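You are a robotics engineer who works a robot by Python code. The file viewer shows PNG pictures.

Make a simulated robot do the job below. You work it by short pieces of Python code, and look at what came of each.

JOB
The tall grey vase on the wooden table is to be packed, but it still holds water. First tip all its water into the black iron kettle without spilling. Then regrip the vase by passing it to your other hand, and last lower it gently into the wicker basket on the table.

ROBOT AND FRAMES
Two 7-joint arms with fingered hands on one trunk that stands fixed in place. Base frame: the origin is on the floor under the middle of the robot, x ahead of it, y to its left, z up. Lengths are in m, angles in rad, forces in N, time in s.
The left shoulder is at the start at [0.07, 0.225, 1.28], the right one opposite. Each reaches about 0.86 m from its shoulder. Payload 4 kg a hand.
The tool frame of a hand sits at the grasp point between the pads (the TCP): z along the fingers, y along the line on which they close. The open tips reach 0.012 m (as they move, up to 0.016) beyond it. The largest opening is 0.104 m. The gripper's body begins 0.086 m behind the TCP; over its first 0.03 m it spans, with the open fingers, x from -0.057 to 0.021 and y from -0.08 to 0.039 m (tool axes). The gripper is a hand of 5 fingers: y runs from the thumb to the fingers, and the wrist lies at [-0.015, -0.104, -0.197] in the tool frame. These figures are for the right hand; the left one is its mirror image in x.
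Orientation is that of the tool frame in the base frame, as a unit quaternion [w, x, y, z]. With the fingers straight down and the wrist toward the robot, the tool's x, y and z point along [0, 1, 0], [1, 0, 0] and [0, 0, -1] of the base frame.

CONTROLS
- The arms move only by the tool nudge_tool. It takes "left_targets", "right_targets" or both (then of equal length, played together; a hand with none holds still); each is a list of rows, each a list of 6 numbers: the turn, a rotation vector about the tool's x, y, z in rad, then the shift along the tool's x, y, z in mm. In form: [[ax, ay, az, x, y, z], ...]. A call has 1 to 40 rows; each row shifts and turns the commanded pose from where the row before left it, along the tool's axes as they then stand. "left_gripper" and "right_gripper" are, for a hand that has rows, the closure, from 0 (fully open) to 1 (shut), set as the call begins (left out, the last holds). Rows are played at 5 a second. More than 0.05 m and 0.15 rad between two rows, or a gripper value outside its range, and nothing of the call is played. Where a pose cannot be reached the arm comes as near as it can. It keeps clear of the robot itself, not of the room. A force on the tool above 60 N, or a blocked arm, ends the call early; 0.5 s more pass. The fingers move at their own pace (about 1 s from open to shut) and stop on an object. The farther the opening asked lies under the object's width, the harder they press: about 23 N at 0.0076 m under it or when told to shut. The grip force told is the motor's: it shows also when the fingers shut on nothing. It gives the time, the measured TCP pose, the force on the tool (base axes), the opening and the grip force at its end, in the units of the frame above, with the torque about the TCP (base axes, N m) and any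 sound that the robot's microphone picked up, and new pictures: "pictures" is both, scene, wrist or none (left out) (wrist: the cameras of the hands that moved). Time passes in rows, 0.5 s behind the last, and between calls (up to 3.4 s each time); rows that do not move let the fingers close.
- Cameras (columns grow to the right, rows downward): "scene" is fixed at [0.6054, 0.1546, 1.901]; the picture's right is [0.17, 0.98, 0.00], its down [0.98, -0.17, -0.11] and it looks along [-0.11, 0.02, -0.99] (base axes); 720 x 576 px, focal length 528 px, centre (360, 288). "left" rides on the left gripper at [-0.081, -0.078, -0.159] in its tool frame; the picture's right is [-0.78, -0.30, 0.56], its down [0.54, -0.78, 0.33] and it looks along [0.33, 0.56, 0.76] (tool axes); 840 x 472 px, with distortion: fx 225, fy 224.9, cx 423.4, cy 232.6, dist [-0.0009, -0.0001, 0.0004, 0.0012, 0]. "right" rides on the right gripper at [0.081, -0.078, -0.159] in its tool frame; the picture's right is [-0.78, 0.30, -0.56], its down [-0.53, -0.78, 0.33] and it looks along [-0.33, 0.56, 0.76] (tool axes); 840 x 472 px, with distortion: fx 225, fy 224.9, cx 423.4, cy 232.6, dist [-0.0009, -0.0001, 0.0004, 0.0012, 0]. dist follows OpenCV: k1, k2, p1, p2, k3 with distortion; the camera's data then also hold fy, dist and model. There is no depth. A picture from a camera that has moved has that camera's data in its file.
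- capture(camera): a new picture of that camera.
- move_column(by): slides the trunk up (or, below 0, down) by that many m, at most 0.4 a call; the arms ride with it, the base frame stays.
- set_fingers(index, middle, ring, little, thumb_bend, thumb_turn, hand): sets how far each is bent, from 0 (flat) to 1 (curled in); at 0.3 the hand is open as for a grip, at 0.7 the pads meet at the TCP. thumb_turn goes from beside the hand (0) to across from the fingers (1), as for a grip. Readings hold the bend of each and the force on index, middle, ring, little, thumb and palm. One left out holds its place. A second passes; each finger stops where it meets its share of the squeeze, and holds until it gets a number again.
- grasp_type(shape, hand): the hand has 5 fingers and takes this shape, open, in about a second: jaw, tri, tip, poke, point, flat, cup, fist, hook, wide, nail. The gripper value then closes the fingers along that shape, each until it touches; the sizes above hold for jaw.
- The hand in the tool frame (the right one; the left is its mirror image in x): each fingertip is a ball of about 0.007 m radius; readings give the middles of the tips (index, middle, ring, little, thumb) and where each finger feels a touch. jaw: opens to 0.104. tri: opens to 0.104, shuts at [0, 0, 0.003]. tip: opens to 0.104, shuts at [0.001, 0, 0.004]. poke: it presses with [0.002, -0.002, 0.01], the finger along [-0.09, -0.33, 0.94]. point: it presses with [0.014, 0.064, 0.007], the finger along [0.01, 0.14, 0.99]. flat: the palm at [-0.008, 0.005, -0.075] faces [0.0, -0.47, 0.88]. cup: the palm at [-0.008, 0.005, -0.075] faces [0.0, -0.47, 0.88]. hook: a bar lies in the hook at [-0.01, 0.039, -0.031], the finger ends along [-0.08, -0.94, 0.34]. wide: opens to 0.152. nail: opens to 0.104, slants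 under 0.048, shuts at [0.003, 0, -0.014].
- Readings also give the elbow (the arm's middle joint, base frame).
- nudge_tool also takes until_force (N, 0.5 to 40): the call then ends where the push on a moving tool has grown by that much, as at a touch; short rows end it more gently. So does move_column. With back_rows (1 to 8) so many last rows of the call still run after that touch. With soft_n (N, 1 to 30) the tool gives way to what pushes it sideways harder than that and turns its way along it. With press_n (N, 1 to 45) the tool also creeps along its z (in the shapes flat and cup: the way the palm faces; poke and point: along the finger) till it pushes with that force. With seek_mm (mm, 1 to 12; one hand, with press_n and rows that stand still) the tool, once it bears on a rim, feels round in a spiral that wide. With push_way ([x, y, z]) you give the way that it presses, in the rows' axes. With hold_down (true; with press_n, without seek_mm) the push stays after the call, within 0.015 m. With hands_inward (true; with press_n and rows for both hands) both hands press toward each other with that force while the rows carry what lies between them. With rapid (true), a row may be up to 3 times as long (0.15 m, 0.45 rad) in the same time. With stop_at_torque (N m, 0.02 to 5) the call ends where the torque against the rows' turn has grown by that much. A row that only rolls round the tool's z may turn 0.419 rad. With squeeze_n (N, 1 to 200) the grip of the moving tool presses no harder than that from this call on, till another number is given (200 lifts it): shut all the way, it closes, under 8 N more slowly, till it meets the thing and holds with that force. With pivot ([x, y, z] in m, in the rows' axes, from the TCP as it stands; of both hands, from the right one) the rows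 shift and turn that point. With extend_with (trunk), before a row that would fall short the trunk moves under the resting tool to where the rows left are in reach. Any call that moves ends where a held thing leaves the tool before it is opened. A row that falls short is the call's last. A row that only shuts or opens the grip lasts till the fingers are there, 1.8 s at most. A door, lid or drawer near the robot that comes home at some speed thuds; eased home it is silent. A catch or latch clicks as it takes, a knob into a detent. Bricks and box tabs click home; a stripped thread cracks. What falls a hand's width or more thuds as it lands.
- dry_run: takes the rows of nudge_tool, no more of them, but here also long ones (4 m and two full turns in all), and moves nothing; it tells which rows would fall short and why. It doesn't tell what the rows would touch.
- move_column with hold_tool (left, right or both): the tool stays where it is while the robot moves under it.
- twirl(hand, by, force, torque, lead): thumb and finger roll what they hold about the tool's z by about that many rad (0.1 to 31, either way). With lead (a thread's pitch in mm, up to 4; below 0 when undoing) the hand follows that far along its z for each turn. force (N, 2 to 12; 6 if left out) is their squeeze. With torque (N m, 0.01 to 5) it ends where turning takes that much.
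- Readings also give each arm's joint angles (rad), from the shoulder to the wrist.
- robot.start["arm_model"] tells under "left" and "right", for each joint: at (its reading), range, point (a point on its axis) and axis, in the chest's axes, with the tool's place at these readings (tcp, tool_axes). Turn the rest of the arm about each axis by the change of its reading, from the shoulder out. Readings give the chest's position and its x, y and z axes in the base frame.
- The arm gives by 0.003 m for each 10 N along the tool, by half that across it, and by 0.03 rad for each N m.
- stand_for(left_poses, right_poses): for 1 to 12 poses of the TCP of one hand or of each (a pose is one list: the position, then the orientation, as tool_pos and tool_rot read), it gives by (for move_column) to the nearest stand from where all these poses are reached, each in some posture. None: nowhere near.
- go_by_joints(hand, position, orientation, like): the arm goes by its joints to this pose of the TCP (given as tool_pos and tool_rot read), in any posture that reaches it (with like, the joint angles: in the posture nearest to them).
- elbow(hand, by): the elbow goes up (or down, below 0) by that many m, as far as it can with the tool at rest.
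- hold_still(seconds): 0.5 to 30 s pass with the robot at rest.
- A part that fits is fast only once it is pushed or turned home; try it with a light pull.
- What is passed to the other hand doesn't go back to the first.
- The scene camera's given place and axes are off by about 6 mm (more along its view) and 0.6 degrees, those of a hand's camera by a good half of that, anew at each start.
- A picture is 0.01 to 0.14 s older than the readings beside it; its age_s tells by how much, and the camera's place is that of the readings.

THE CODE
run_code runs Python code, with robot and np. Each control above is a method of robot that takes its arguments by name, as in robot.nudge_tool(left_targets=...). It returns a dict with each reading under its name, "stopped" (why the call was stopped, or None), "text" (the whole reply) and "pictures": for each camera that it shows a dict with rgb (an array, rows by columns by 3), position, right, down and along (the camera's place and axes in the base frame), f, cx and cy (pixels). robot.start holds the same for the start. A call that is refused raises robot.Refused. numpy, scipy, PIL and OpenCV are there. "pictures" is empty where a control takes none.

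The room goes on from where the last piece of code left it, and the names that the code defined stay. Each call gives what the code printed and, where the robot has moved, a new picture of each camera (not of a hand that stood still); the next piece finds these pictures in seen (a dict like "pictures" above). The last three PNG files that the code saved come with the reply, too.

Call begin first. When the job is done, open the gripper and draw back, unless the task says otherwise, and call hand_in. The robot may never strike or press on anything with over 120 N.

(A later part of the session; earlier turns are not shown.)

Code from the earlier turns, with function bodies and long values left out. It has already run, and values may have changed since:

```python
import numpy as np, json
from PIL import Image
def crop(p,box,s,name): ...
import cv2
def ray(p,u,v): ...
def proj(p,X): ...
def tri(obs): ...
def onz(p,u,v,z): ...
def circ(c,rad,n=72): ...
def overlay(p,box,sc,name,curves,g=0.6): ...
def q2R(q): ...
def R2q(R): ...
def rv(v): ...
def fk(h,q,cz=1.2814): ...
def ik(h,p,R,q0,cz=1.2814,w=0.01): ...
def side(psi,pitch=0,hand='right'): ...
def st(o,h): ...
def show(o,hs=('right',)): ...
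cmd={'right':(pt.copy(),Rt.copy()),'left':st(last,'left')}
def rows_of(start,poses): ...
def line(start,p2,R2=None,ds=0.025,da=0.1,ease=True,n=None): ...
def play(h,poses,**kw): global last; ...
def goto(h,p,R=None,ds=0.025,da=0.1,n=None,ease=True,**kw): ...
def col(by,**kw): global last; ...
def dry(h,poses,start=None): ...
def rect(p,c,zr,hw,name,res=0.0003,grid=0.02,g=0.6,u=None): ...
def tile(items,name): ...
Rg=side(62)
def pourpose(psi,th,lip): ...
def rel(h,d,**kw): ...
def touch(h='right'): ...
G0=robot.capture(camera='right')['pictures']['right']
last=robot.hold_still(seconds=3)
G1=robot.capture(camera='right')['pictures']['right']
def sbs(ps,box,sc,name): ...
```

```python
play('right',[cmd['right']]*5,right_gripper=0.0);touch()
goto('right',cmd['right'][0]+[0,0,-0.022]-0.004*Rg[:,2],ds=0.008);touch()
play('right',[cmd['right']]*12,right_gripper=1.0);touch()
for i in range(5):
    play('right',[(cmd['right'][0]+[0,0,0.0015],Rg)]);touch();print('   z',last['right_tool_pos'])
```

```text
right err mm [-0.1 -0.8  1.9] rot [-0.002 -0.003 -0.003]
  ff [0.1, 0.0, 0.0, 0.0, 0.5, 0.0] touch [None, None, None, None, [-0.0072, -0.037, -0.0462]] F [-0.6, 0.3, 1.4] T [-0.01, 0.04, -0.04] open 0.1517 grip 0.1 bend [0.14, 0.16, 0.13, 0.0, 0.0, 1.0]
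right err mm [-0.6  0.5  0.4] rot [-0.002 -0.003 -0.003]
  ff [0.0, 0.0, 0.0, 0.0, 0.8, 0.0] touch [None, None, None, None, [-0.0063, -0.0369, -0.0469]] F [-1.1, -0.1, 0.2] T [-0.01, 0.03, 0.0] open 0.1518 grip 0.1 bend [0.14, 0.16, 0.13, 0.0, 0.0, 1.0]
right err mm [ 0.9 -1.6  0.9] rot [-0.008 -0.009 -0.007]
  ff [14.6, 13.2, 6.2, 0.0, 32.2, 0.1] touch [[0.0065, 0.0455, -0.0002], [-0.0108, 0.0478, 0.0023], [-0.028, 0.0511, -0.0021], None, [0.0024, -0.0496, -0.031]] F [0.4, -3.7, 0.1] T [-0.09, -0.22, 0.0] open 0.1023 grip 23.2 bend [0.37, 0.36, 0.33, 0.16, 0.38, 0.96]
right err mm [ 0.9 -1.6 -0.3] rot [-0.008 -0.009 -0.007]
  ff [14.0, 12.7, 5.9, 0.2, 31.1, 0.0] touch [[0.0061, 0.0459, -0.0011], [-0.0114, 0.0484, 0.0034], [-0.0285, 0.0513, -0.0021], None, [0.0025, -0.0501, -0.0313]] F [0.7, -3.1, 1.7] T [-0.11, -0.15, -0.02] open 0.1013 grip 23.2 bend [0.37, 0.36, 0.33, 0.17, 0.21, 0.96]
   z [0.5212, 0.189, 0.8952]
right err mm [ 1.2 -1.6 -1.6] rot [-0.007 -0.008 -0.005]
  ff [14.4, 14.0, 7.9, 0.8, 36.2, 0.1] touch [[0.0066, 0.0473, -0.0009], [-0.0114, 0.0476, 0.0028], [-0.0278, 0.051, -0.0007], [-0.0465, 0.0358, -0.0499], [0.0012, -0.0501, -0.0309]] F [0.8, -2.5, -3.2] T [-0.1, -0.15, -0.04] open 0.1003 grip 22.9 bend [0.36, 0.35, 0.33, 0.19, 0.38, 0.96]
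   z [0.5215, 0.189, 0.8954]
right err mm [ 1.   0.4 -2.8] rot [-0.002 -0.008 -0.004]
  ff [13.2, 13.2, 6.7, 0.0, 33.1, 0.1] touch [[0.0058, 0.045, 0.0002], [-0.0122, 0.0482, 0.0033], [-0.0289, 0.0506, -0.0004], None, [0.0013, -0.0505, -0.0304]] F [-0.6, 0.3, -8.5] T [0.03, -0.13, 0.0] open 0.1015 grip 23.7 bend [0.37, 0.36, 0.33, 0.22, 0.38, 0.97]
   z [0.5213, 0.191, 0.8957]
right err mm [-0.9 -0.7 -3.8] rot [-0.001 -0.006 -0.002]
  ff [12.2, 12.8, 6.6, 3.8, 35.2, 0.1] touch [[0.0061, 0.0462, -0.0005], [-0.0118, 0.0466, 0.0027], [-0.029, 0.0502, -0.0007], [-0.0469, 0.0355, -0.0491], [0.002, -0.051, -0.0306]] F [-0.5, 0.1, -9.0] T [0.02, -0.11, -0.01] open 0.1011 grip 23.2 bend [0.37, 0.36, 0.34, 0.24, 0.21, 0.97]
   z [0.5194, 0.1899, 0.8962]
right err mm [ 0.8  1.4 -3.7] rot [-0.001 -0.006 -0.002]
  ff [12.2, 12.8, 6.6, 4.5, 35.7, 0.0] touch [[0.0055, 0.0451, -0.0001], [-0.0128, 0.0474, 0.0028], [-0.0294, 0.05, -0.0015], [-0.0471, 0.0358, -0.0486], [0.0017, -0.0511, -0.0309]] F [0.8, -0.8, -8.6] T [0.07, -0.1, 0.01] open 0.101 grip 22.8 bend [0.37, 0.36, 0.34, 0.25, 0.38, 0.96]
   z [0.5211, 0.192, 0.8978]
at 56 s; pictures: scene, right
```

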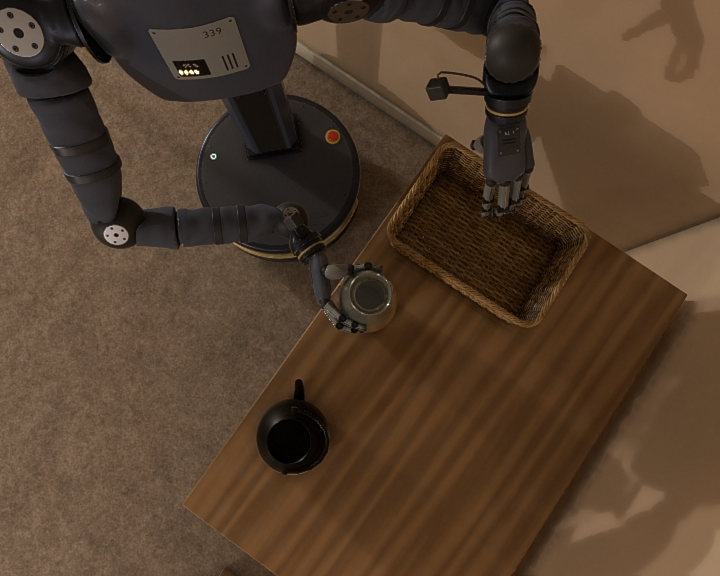

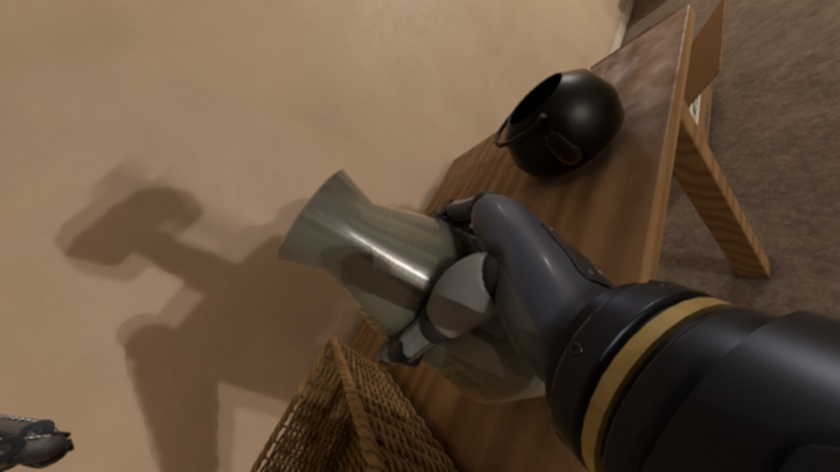

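```python
G0=robot.capture(camera='right')['pictures']['right']
last=robot.hold_still(seconds=2);touch()
G1=robot.capture(camera='right')['pictures']['right']
goto('right',cmd['right'][0]+[0,0,0.005],ds=0.0015);touch()
last=robot.hold_still(seconds=2);touch();show(last)
G2=robot.capture(camera='right')['pictures']['right']
sbs([G0,G1,G2],(260,150,560,420),1.8,'a.png')
def rimpts(p):
    pass
```

```text
ff [11.9, 13.0, 5.8, 5.8, 35.5, 0.0] touch [[0.0053, 0.0446, 0.0011], [-0.013, 0.0472, 0.0022], [-0.0283, 0.0491, 0.0], [-0.0467, 0.0357, -0.049], [0.0009, -0.0505, -0.0307]] F [0.0, -0.8, -8.8] T [0.02, -0.08, 0.01] open 0.1016 grip 23.4 bend [0.37, 0.36, 0.34, 0.26, 0.22, 0.97]
right err mm [-1.  -0.2  0.5] rot [-0.001  0.002 -0.004]
  ff [12.7, 12.6, 5.9, 8.5, 38.2, 0.0] touch [[0.0061, 0.0446, -0.0007], [-0.0138, 0.0463, 0.0026], [-0.0288, 0.049, 0.0003], [-0.0468, 0.0333, -0.0482], [0.0022, -0.0513, -0.0308]] F [0.2, -0.2, -7.6] T [0.03, -0.04, -0.03] open 0.1012 grip 23.0 bend [0.38, 0.37, 0.34, 0.29, 0.38, 0.96]
  ff [13.6, 12.5, 5.4, 11.0, 40.3, 0.1] touch [[0.0065, 0.0444, -0.0001], [-0.0116, 0.0464, 0.003], [-0.0289, 0.049, -0.0013], [-0.0457, 0.0332, -0.047], [0.0024, -0.0513, -0.0306]] F [-0.2, -0.7, -8.7] T [0.02, -0.09, -0.01] open 0.1009 grip 23.0 bend [0.38, 0.37, 0.34, 0.29, 0.38, 0.96]
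t 62.7 stopped None chest [-0.0, 0.001, 1.1897] sound None
  right pos [0.5183, 0.191, 0.9054] rot [-0.363, 0.608, 0.363, 0.606] F [-0.2, -0.7, -8.7] T [0.02, -0.09, -0.01]
   open 0.1009 grip 23.0 ff [13.6, 12.5, 5.4, 11.0, 40.3, 0.1] q [0.801, 0.094, -1.665, 1.513, -0.853, -1.103, -2.948] el [0.308, -0.236, 0.9594]
at 63 s; pictures: scene, right, a.png
```

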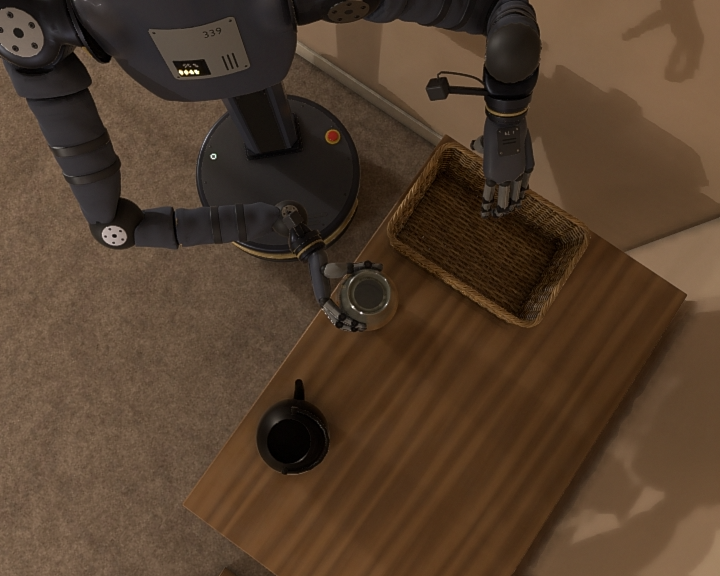

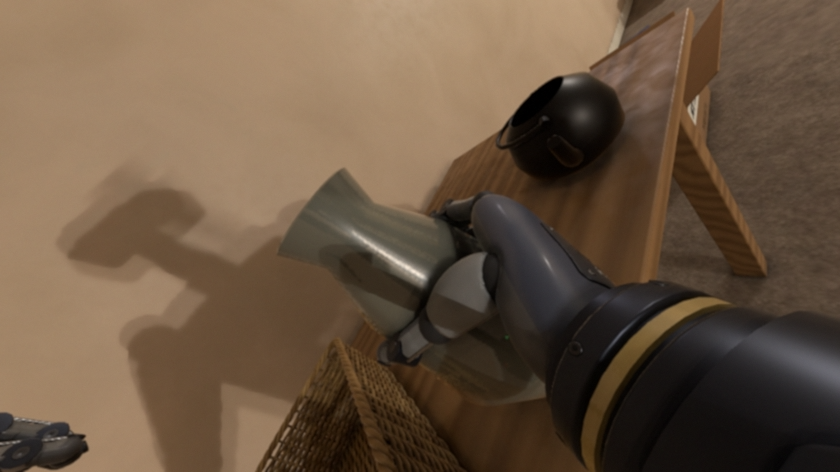

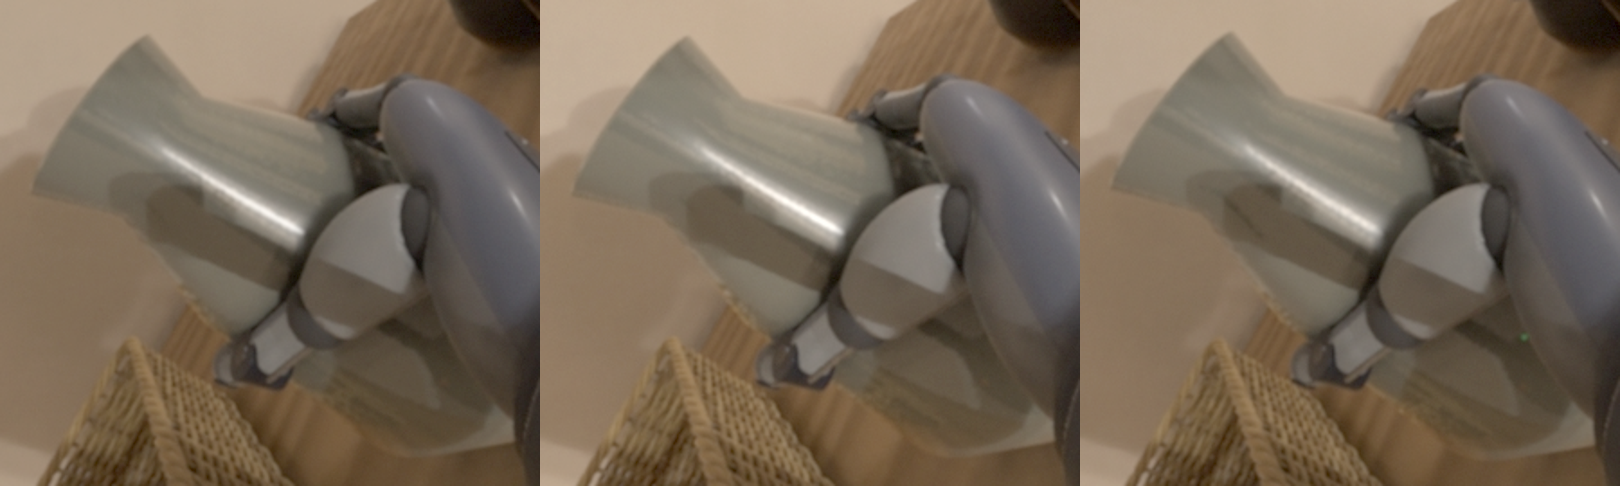

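```python
last=robot.hold_still(seconds=8);touch()
G3=robot.capture(camera='right')['pictures']['right']
def flow(a,b,box=(270,160,380,275)):
    A=cv2.cvtColor(np.asarray(a['rgb']).astype('uint8'),cv2.COLOR_RGB2GRAY)
    B=cv2.cvtColor(np.asarray(b['rgb']).astype('uint8'),cv2.COLOR_RGB2GRAY)
    return A,B
def vmask(p):
    a=cv2.GaussianBlur(np.asarray(p['rgb']).astype('float32'),(0,0),1.0)
    return (a[...,0]-a[...,1])/(a.sum(-1)+1)*3
m=vmask(G3);Image.fromarray(np.clip(m*800,0,255).astype('uint8')).save('b.png')
sbs([G2,G3],(260,150,560,420),2.5,'a.png')
```

```text
ff [13.4, 12.7, 5.6, 9.1, 39.0, 0.1] touch [[0.0062, 0.0451, 0.0006], [-0.0121, 0.0453, 0.0027], [-0.0278, 0.0487, 0.0013], [-0.0463, 0.0329, -0.0462], [0.0019, -0.0509, -0.0309]] F [0.4, 0.1, -9.2] T [0.02, -0.07, 0.02] open 0.101 grip 22.8 bend [0.38, 0.37, 0.34, 0.3, 0.38, 0.96]
at 71 s; pictures: scene, b.png, a.png
```

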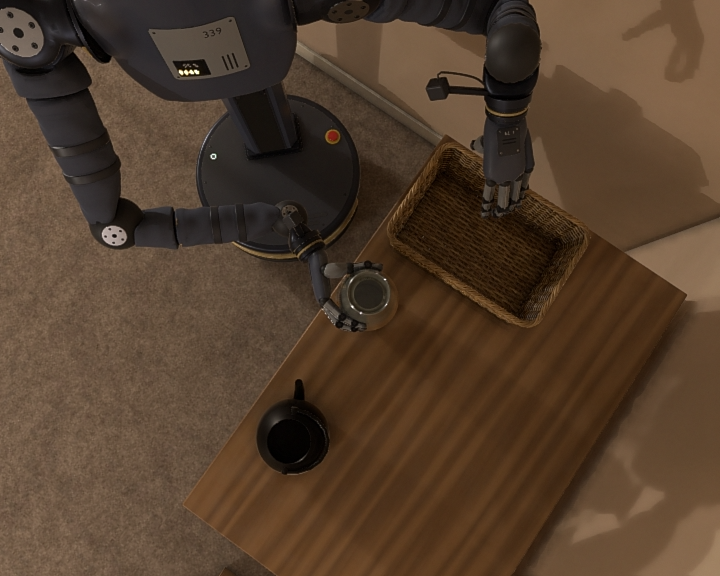

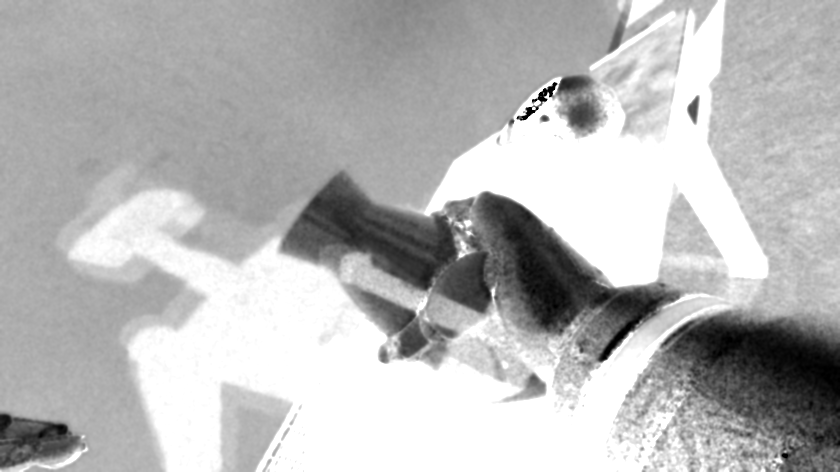

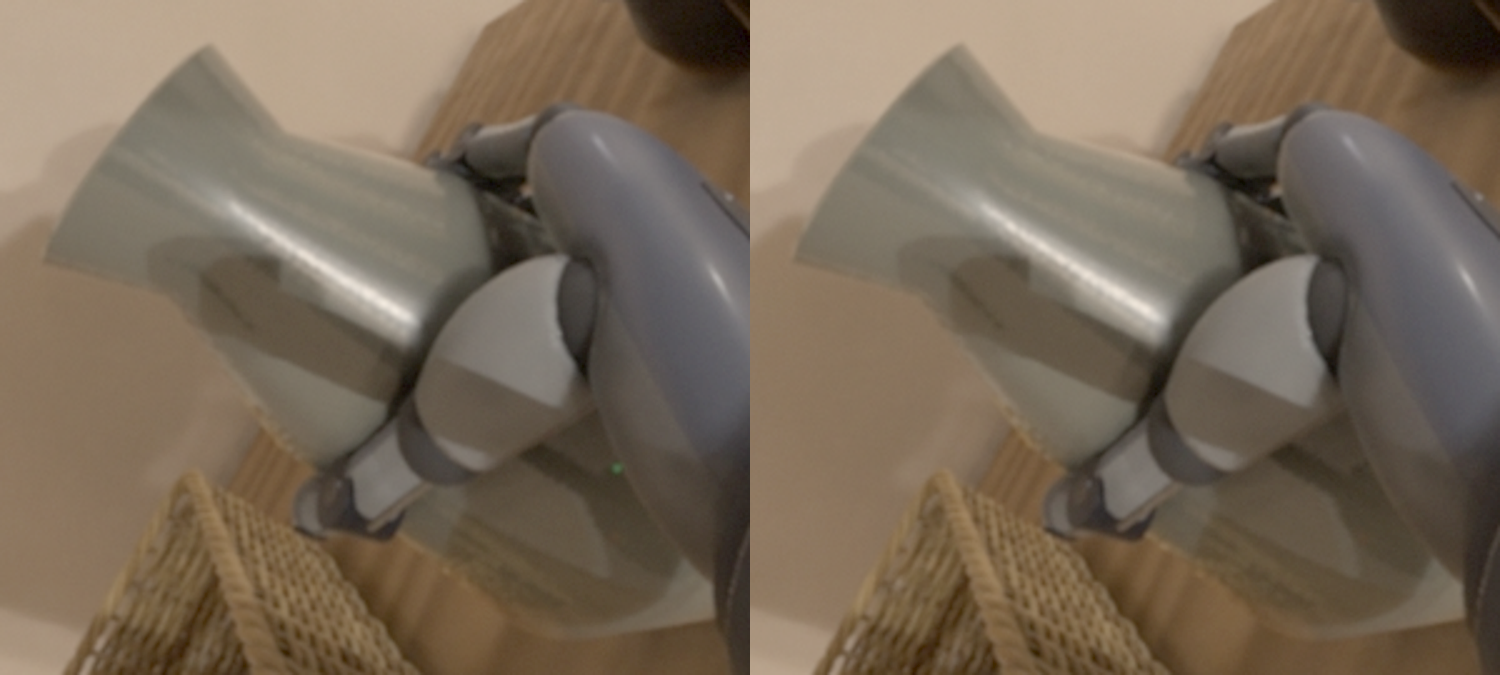

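```python
goto('right',cmd['right'][0]+[0,0,-0.005],ds=0.0015);touch();print(last['right_tool_pos'])
for sq in [16,12,9]:
    play('right',[cmd['right']]*8,squeeze_n=sq);print('sq',sq);touch()
    if last['right_contact_force'][2]>-6.5:break
G4=robot.capture(camera='right')['pictures']['right']
sbs([G3,G4],(260,150,560,420),2.5,'a.png')
```

```text
right err mm [-1.7  0.5  0.7] rot [-0.001  0.002 -0.004]
  ff [13.4, 12.8, 5.6, 9.1, 39.1, 0.1] touch [[0.0061, 0.0442, -0.0003], [-0.0116, 0.0471, 0.0031], [-0.0277, 0.0494, 0.001], [-0.0458, 0.033, -0.0467], [0.0024, -0.0513, -0.0313]] F [0.2, 0.5, -9.1] T [-0.01, -0.06, 0.0] open 0.101 grip 23.5 bend [0.38, 0.37, 0.34, 0.3, 0.38, 0.96]
[0.5186, 0.1911, 0.9022]
right err mm [-1.8  0.5  0.7] rot [-0.     0.003 -0.005]
sq 16
  ff [8.1, 10.5, 3.4, 5.0, 25.3, 0.1] touch [[0.0062, 0.0442, 0.0009], [-0.0124, 0.0454, 0.0029], [-0.0291, 0.048, 0.0012], [-0.047, 0.0331, -0.0482], [-0.0002, -0.0526, -0.0321]] F [-0.1, 0.7, -9.4] T [0.03, -0.1, -0.04] open 0.1023 grip 16.2 bend [0.38, 0.37, 0.35, 0.3, 0.1, 0.97]
right err mm [0.2 1.1 1.8] rot [-0.002 -0.001 -0.004]
sq 12
  ff [3.6, 7.3, 1.3, 5.1, 15.1, 0.0] touch [[0.0061, 0.0427, 0.0035], [-0.0118, 0.0431, 0.003], [-0.028, 0.0451, 0.0024], [-0.0449, 0.0398, -0.029], [-0.0008, -0.0534, -0.0321]] F [1.0, -0.1, -7.4] T [-0.07, -0.23, -0.01] open 0.1031 grip 11.4 bend [0.39, 0.39, 0.36, 0.33, 0.02, 0.98]
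right err mm [-0.3  1.1  2.2] rot [-0.003 -0.    -0.003]
sq 9
  ff [1.9, 6.1, 0.9, 1.0, 9.5, 0.0] touch [[0.0064, 0.041, 0.0028], [-0.0123, 0.0428, 0.0033], [-0.028, 0.0445, 0.0023], [-0.0452, 0.0414, -0.028], [-0.0011, -0.0535, -0.0313]] F [0.0, -0.1, -4.4] T [0.01, -0.12, 0.04] open 0.103 grip 9.6 bend [0.39, 0.39, 0.37, 0.33, 0.0, 0.98]
at 77 s; pictures: scene, a.png
```

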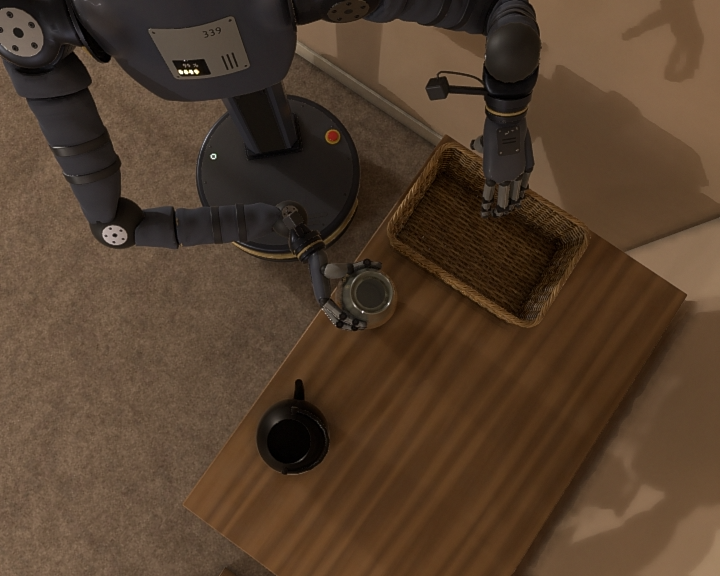

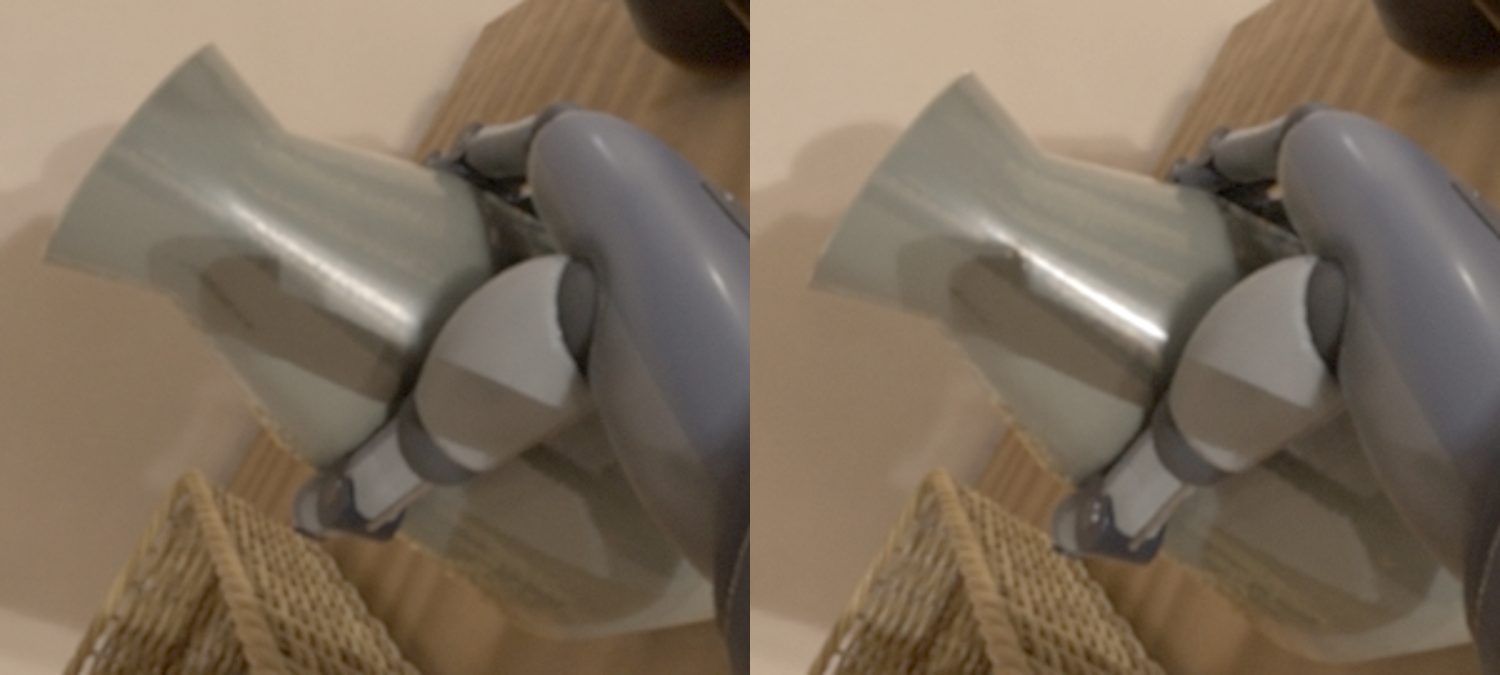

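```python
goto('right',cmd['right'][0]+[0,0,-0.0015],ds=0.001);touch()
from scipy.optimize import linprog
def need_mu(cont,com,W,th,phi,slope=np.radians(7.8),lo=0.3,hi=1.15):
    # vase frame: x up axis; cont: (x,angle from +y toward +z,r,N)
    g=W*np.array([-np.cos(th),np.sin(th)*np.cos(phi),np.sin(th)*np.sin(phi)])
    c=np.array([com,0,0])+0.005*np.sin(th)*np.array([0,np.cos(phi),np.sin(phi)])
    w=np.r_[g,np.cross(c,g)]
    def feas(mu):
        cols=[];Aub=[];M=16
        for x,a,r,N in cont:
            e=np.array([0,np.cos(a),np.sin(a)]);p=np.array([x,0,0])+r*e
            n=-(e*np.cos(slope)+np.array([np.sin(slope),0,0]))
            t1=np.cross(n,[1,0,0]);t1/=np.linalg.norm(t1);t2=np.cross(n,t1)
            for k in range(M):
                f=n+mu*(t1*np.cos(2*np.pi*k/M)+t2*np.sin(2*np.pi*k/M));cols.append(np.r_[f,np.cross(p,f)])
        A=np.array(cols).T;B=np.kron(np.eye(len(cont)),np.ones(M));Ns=np.array([c[3] for c in cont])
        l=Ns*lo;l[0]=Ns[0]*0.85
        return linprog(np.zeros(A.shape[1]),A_eq=A,b_eq=-w,A_ub=np.r_[B,-B],b_ub=np.r_[Ns*hi,-l]).status==0
    a,b=0,1.5
    for _ in range(9):
        m=(a+b)/2
        if feas(m):b=m
        else:a=m
    return b
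d=np.radians
def C(k=1):return [(0.002,d(180+28),0.051,39*k),(0.006,d(7),0.0505,13.4*k),(-0.012,d(9),0.053,12.7*k),(-0.028,d(7),0.055,5.6*k),(-0.046,d(-47),0.057,9*k)]
print('calib k=.45',need_mu(C(0.45),-0.07,8.9,0,0,lo=0.9,hi=1.0),'k=.65',need_mu(C(0.65),-0.07,8.9,0,0,lo=0.9,hi=1.0))
for com in [-0.07,-0.055,-0.04]:
    for phi in [30,0,-20,-40]:
        print(com,phi,[round(need_mu(C(),com,8.9 if th<100 else 7,d(th),d(phi),lo=0.6),2) for th in [0,20,40,60,80,100,120,135]])
```

```text
right err mm [-1.1 -0.4  1.4] rot [-0.001  0.001 -0.003]
  ff [1.6, 5.1, 0.8, 0.1, 8.1, 0.0] touch [[0.0059, 0.0416, 0.0025], [-0.0119, 0.0434, 0.0028], [-0.0281, 0.045, 0.0021], None, [-0.0008, -0.0527, -0.031]] F [-1.0, -0.9, -2.0] T [0.02, -0.09, -0.02] open 0.1029 grip 9.0 bend [0.39, 0.39, 0.36, 0.31, 0.0, 0.98]
calib k=.45 0.6181640625 k=.65 0.568359375
-0.07 30 [0.47, 0.49, 0.54, 0.62, 0.72, 0.67, 0.69, 0.68]
-0.07 0 [0.47, 0.39, 0.33, 0.33, 0.35, 0.3, 0.34, 0.4]
-0.07 -20 [0.47, 0.38, 0.35, 0.31, 0.28, 0.24, 0.22, 0.24]
-0.07 -40 [0.47, 0.41, 0.39, 0.36, 0.33, 0.28, 0.25, 0.23]
-0.055 30 [0.47, 0.48, 0.52, 0.58, 0.67, 0.64, 0.66, 0.66]
-0.055 0 [0.47, 0.4, 0.34, 0.33, 0.38, 0.34, 0.38, 0.43]
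-0.055 -20 [0.47, 0.39, 0.35, 0.3, 0.26, 0.23, 0.23, 0.3]
-0.055 -40 [0.47, 0.4, 0.37, 0.34, 0.3, 0.26, 0.23, 0.22]
-0.04 30 [0.47, 0.47, 0.5, 0.55, 0.63, 0.61, 0.63, 0.63]
-0.04 0 [0.47, 0.42, 0.38, 0.36, 0.41, 0.38, 0.42, 0.46]
-0.04 -20 [0.47, 0.4, 0.35, 0.3, 0.26, 0.27, 0.3, 0.36]
-0.04 -40 [0.47, 0.4, 0.36, 0.32, 0.28, 0.24, 0.23, 0.29]
at 78 s; pictures: scene
```

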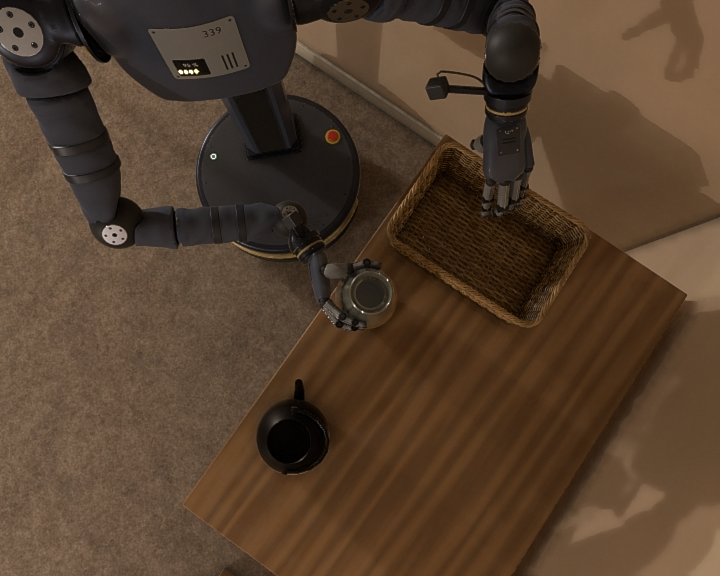

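```python
play('right',[cmd['right']]*6,right_gripper=0.0,squeeze_n=200);touch()
rel('right',[0,-0.006,-0.002],ds=0.004);touch()
goto('right',np.r_[cmd['right'][0][:2],0.891],ds=0.004);touch()
c=robot.capture(camera='right')['pictures']['right'];cl=robot.capture(camera='left')['pictures']['left'];cs_=robot.capture(camera='scene')['pictures']['scene']
rect(c,[0.518,0.192],(0.80,1.02),0.08,'a.png')
rect(cl,[0.518,0.192],(0.72,1.05),0.1,'b.png')
crop(cs_,(290,230,420,360),8,'c.png')
```

```text
right err mm [-1.6 -0.4  1.9] rot [-0.003  0.005 -0.004]
  ff [0.1, 0.0, 0.1, 0.1, 2.5, 0.0] touch [None, None, None, None, [-0.0019, -0.0521, -0.0313]] F [-1.7, 0.2, 1.0] T [-0.03, 0.09, 0.0] open 0.152 grip 0.0 bend [0.14, 0.16, 0.13, 0.0, 0.0, 1.0]
right err mm [-1.5 -0.1  0.4] rot [-0.003  0.005 -0.004]
  ff [0.1, 0.0, 0.0, 0.0, 2.1, 0.1] touch [None, None, None, None, [-0.0039, -0.0513, -0.031]] F [-2.0, -0.5, -0.4] T [0.01, 0.02, 0.04] open 0.1516 grip 0.1 bend [0.14, 0.16, 0.13, 0.0, 0.0, 1.0]
right err mm [-3.9  0.1  2.1] rot [-0.001  0.002 -0.   ]
  ff [0.0, 0.0, 0.1, 0.0, 4.2, 0.1] touch [None, None, None, None, [-0.0064, -0.0375, -0.0474]] F [-3.6, -0.6, 2.6] T [-0.03, 0.17, 0.03] open 0.1519 grip 0.2 bend [0.14, 0.16, 0.13, 0.0, 0.0, 1.0]
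cam [0.366  0.0875 0.9736] D 0.1844566344700022 u [ 0.5665 -0.824   0.    ]
cam [0.2844 0.3252 1.2068] D 0.2689074190125665 u [-0.4953 -0.8687  0.    ]
at 83 s; pictures: scene, right, a.png, b.png, c.png
```

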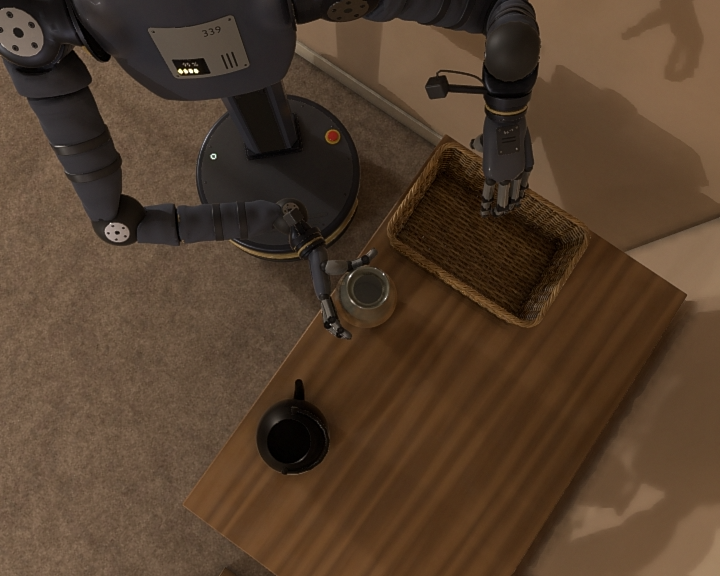

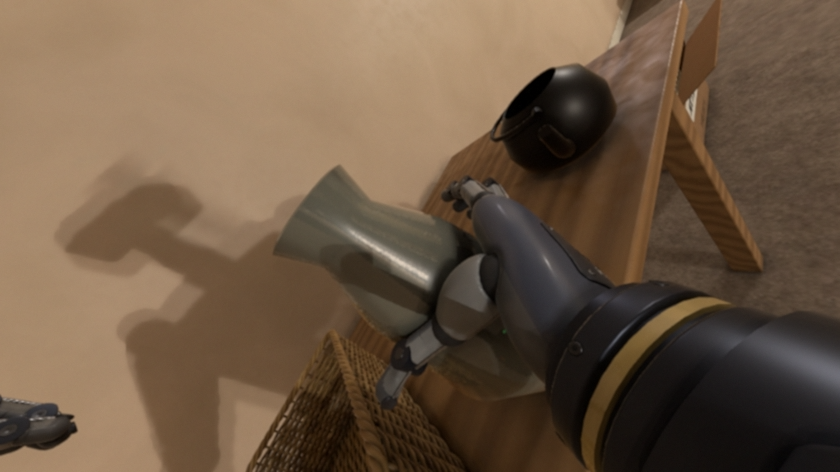

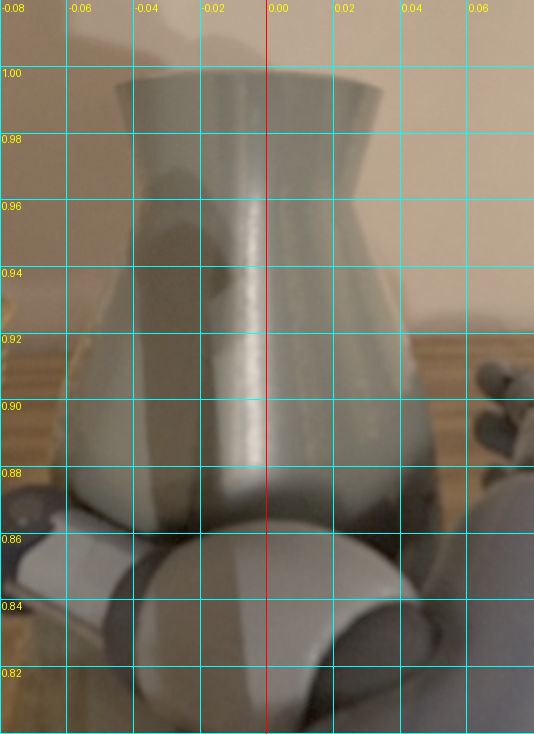

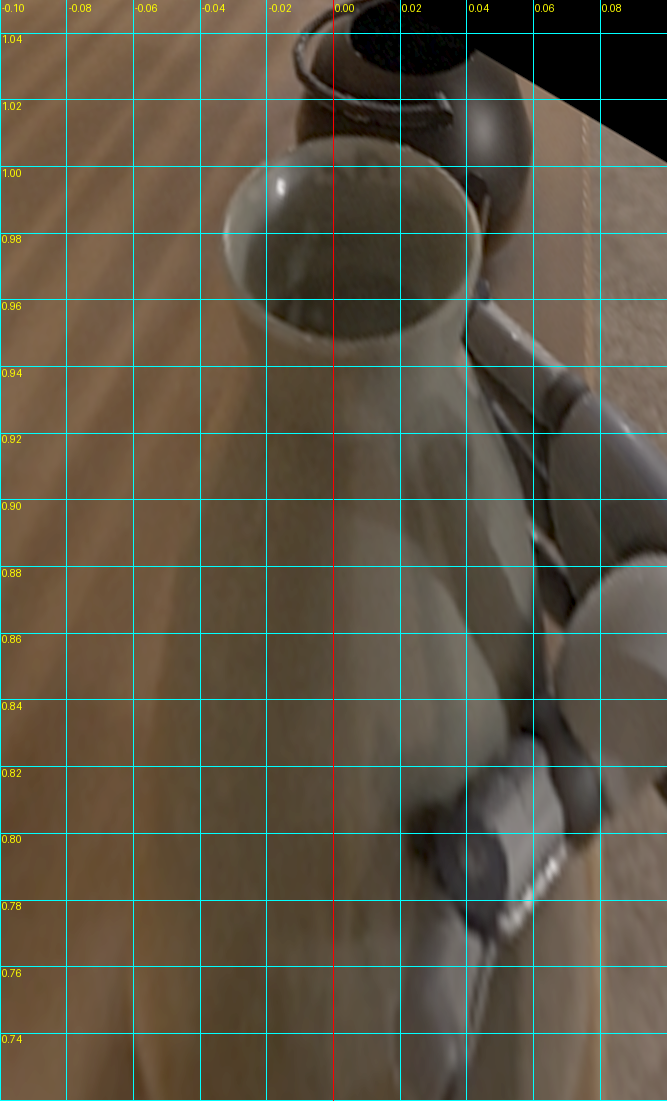

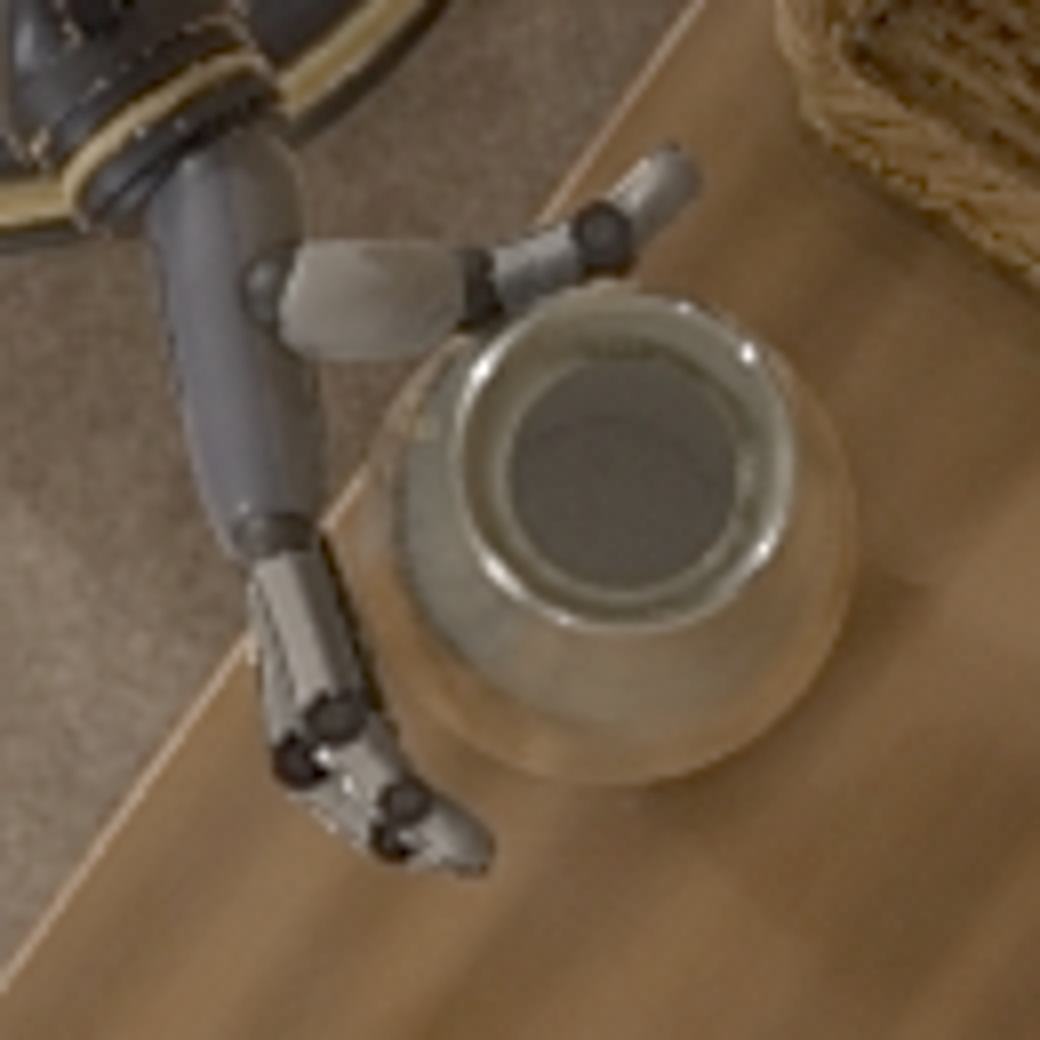

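```python
for i in range(4):
    rel('right',[0,-0.0018,-0.0005]);touch()
    if last['right_finger forces'][4]<1.2:break
print(last['right_tool_pos'])
play('right',[cmd['right']]*14,right_gripper=1.0);touch();show(last)
```

```text
right err mm [-2.7  0.2  0.7] rot [-0.001  0.001 -0.001]
  ff [0.0, 0.0, 0.0, 0.0, 3.7, 0.1] touch [None, None, None, None, [-0.0066, -0.0368, -0.0471]] F [-3.5, -0.8, 1.8] T [-0.01, 0.11, -0.01] open 0.1518 grip 0.1 bend [0.14, 0.16, 0.13, 0.0, 0.0, 1.0]
right err mm [-2.3 -1.2  1.2] rot [-0.002 -0.001 -0.   ]
  ff [0.0, 0.1, 0.0, 0.0, 1.8, 0.0] touch [None, None, None, None, [-0.0043, -0.0512, -0.0323]] F [-1.9, -1.0, 0.4] T [0.02, 0.01, 0.04] open 0.151 grip 0.0 bend [0.14, 0.16, 0.13, 0.0, 0.0, 1.0]
right err mm [-1.5  0.3 -0.7] rot [-0.004 -0.001 -0.002]
  ff [0.0, 0.1, 0.0, 0.1, 1.8, 0.0] touch [None, None, None, None, [-0.0054, -0.0368, -0.0465]] F [-2.5, -1.6, 1.5] T [-0.03, 0.04, -0.01] open 0.1514 grip 0.1 bend [0.14, 0.16, 0.13, 0.0, 0.0, 1.0]
right err mm [ 0.5 -0.3 -0.5] rot [-0.004 -0.001 -0.002]
  ff [0.1, 0.1, 0.1, 0.1, 0.2, 0.0] touch None F [-1.6, 0.1, 0.0] T [-0.01, 0.03, 0.0] open 0.1514 grip 0.1 bend [0.14, 0.16, 0.13, 0.0, 0.0, 1.0]
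[0.5072, 0.1929, 0.8905]
right err mm [ 0.3 -2.6  1. ] rot [-0.004 -0.009 -0.004]
  ff [12.7, 11.8, 3.9, 0.0, 27.3, 0.0] touch [[0.0063, 0.0453, 0.0009], [-0.0104, 0.0467, 0.003], [-0.0281, 0.0503, 0.0001], None, [0.0006, -0.0536, -0.0279]] F [0.7, -2.5, 1.5] T [0.0, -0.15, -0.02] open 0.1021 grip 23.3 bend [0.37, 0.36, 0.33, 0.19, 0.18, 0.96]
t 89.9 stopped None chest [-0.0006, 0.0001, 1.1889] sound None
  right pos [0.507, 0.1906, 0.892] rot [-0.36, 0.605, 0.366, 0.609] F [0.7, -2.5, 1.5] T [0.0, -0.15, -0.02]
   open 0.1021 grip 23.3 ff [12.7, 11.8, 3.9, 0.0, 27.3, 0.0] q [0.77, 0.084, -1.688, 1.487, -0.906, -1.117, -2.92] el [0.2949, -0.2336, 0.9537]
at 90 s; pictures: scene, right
```

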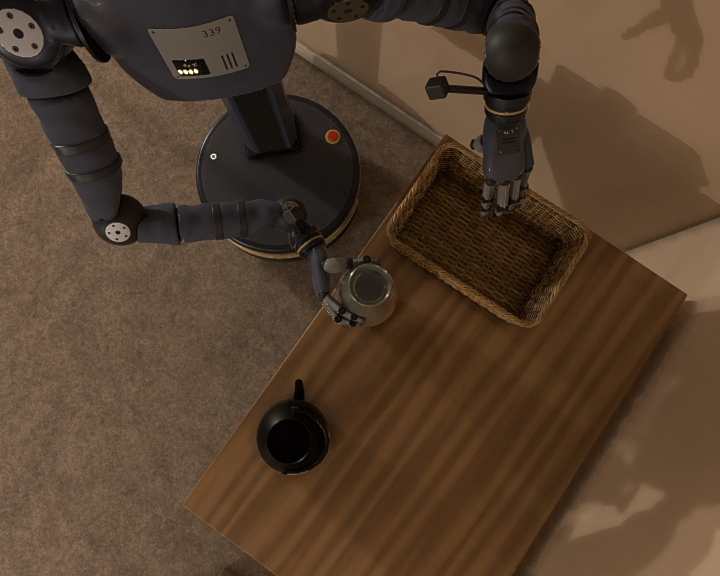

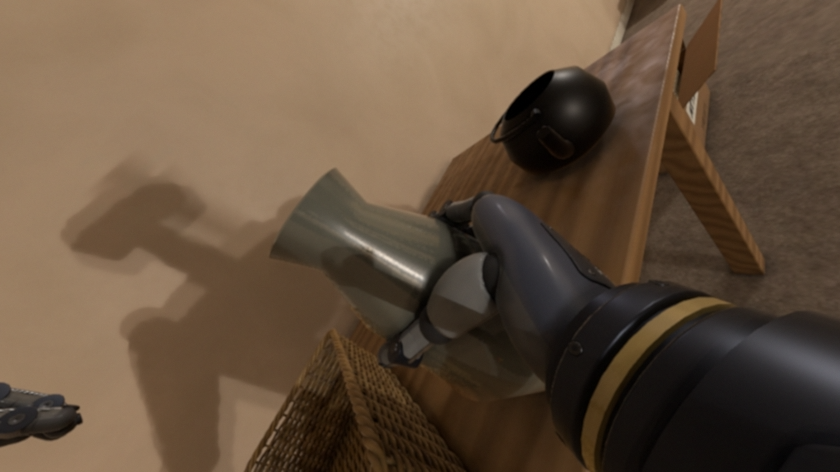

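```python
last=robot.hold_still(seconds=4);touch()
G0=robot.capture(camera='right')['pictures']['right']
for i in range(4):
    goto('right',cmd['right'][0]+[0,0,0.002],n=3,ease=False);touch();print('   z',last['right_tool_pos'])
goto('right',cmd['right'][0]+[0,0,0.006],n=4,ease=False)
last=robot.hold_still(seconds=5);touch();show(last)
G1=robot.capture(camera='right')['pictures']['right']
sbs([G0,G1],(260,150,560,420),2.5,'a.png')
```

```text
ff [13.8, 10.7, 4.7, 0.1, 28.4, 0.0] touch [[0.0066, 0.0464, 0.0012], [-0.0109, 0.0472, 0.0026], [-0.0273, 0.0506, 0.0012], None, [0.0005, -0.0521, -0.028]] F [0.4, -2.3, 1.4] T [-0.04, -0.14, 0.01] open 0.102 grip 23.1 bend [0.37, 0.36, 0.33, 0.3, 0.21, 0.96]
right err mm [-1.4 -2.3 -1.5] rot [-0.005 -0.006 -0.005]
  ff [13.7, 10.9, 4.7, 0.1, 28.2, 0.0] touch [[0.007, 0.0462, 0.001], [-0.0114, 0.0471, 0.0033], [-0.0269, 0.0512, 0.0005], None, [0.0012, -0.0515, -0.028]] F [0.7, -1.5, -1.6] T [-0.04, -0.15, 0.0] open 0.102 grip 23.2 bend [0.37, 0.36, 0.33, 0.3, 0.21, 0.97]
   z [0.5053, 0.1909, 0.8915]
right err mm [-1.   1.1 -1.5] rot [-0.005 -0.006 -0.005]
  ff [13.2, 11.0, 4.7, 0.0, 28.2, 0.0] touch [[0.0053, 0.0447, 0.0007], [-0.0116, 0.049, 0.0019], [-0.0278, 0.0514, 0.0012], None, [-0.0005, -0.0526, -0.0274]] F [0.6, -0.6, -4.6] T [-0.01, -0.15, -0.04] open 0.1025 grip 23.4 bend [0.37, 0.36, 0.33, 0.3, 0.21, 0.97]
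   z [0.5057, 0.1943, 0.8935]
right err mm [ 0.9 -1.1 -3. ] rot [ 0.001 -0.001 -0.003]
  ff [12.3, 11.1, 4.4, 0.1, 28.3, 0.0] touch [[0.0064, 0.0445, 0.0024], [-0.0126, 0.0486, 0.003], [-0.0292, 0.0509, 0.0007], None, [-0.0006, -0.0516, -0.0278]] F [-0.1, 0.1, -8.4] T [0.04, -0.06, 0.01] open 0.1021 grip 23.2 bend [0.37, 0.36, 0.33, 0.3, 0.21, 0.98]
   z [0.5076, 0.1921, 0.894]
right err mm [ 0.7  0.2 -1.9] rot [-0.002 -0.003 -0.003]
  ff [12.9, 10.9, 4.1, 0.0, 28.0, 0.0] touch [[0.0047, 0.0448, 0.0035], [-0.0123, 0.0466, 0.0029], [-0.0289, 0.051, 0.0016], None, [-0.0005, -0.0512, -0.0273]] F [-0.6, 0.1, -8.9] T [-0.01, -0.09, 0.01] open 0.1032 grip 23.1 bend [0.37, 0.36, 0.33, 0.3, 0.2, 0.98]
   z [0.5074, 0.1934, 0.8971]
right err mm [ 1.1 -0.1  0.8] rot [-0.002 -0.003 -0.003]
  ff [13.3, 10.5, 3.8, 0.0, 27.9, 0.0] touch [[0.0041, 0.0444, 0.0021], [-0.0133, 0.0474, 0.0029], [-0.0287, 0.0499, -0.0003], None, [-0.0004, -0.052, -0.0283]] F [0.2, 1.0, -9.0] T [0.04, -0.05, -0.03] open 0.1024 grip 23.6 bend [0.37, 0.36, 0.33, 0.3, 0.2, 0.98]
t 104.3 stopped None chest [0.0022, 0.0003, 1.1901] sound None
  right pos [0.5071, 0.1937, 0.9051] rot [-0.362, 0.606, 0.364, 0.607] F [0.2, 1.0, -9.0] T [0.04, -0.05, -0.03]
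   open 0.1024 grip 23.6 ff [13.3, 10.5, 3.8, 0.0, 27.9, 0.0] q [0.784, 0.091, -1.672, 1.534, -0.869, -1.126, -2.964] el [0.3022, -0.234, 0.954]
at 104 s; pictures: scene, right, a.png
```

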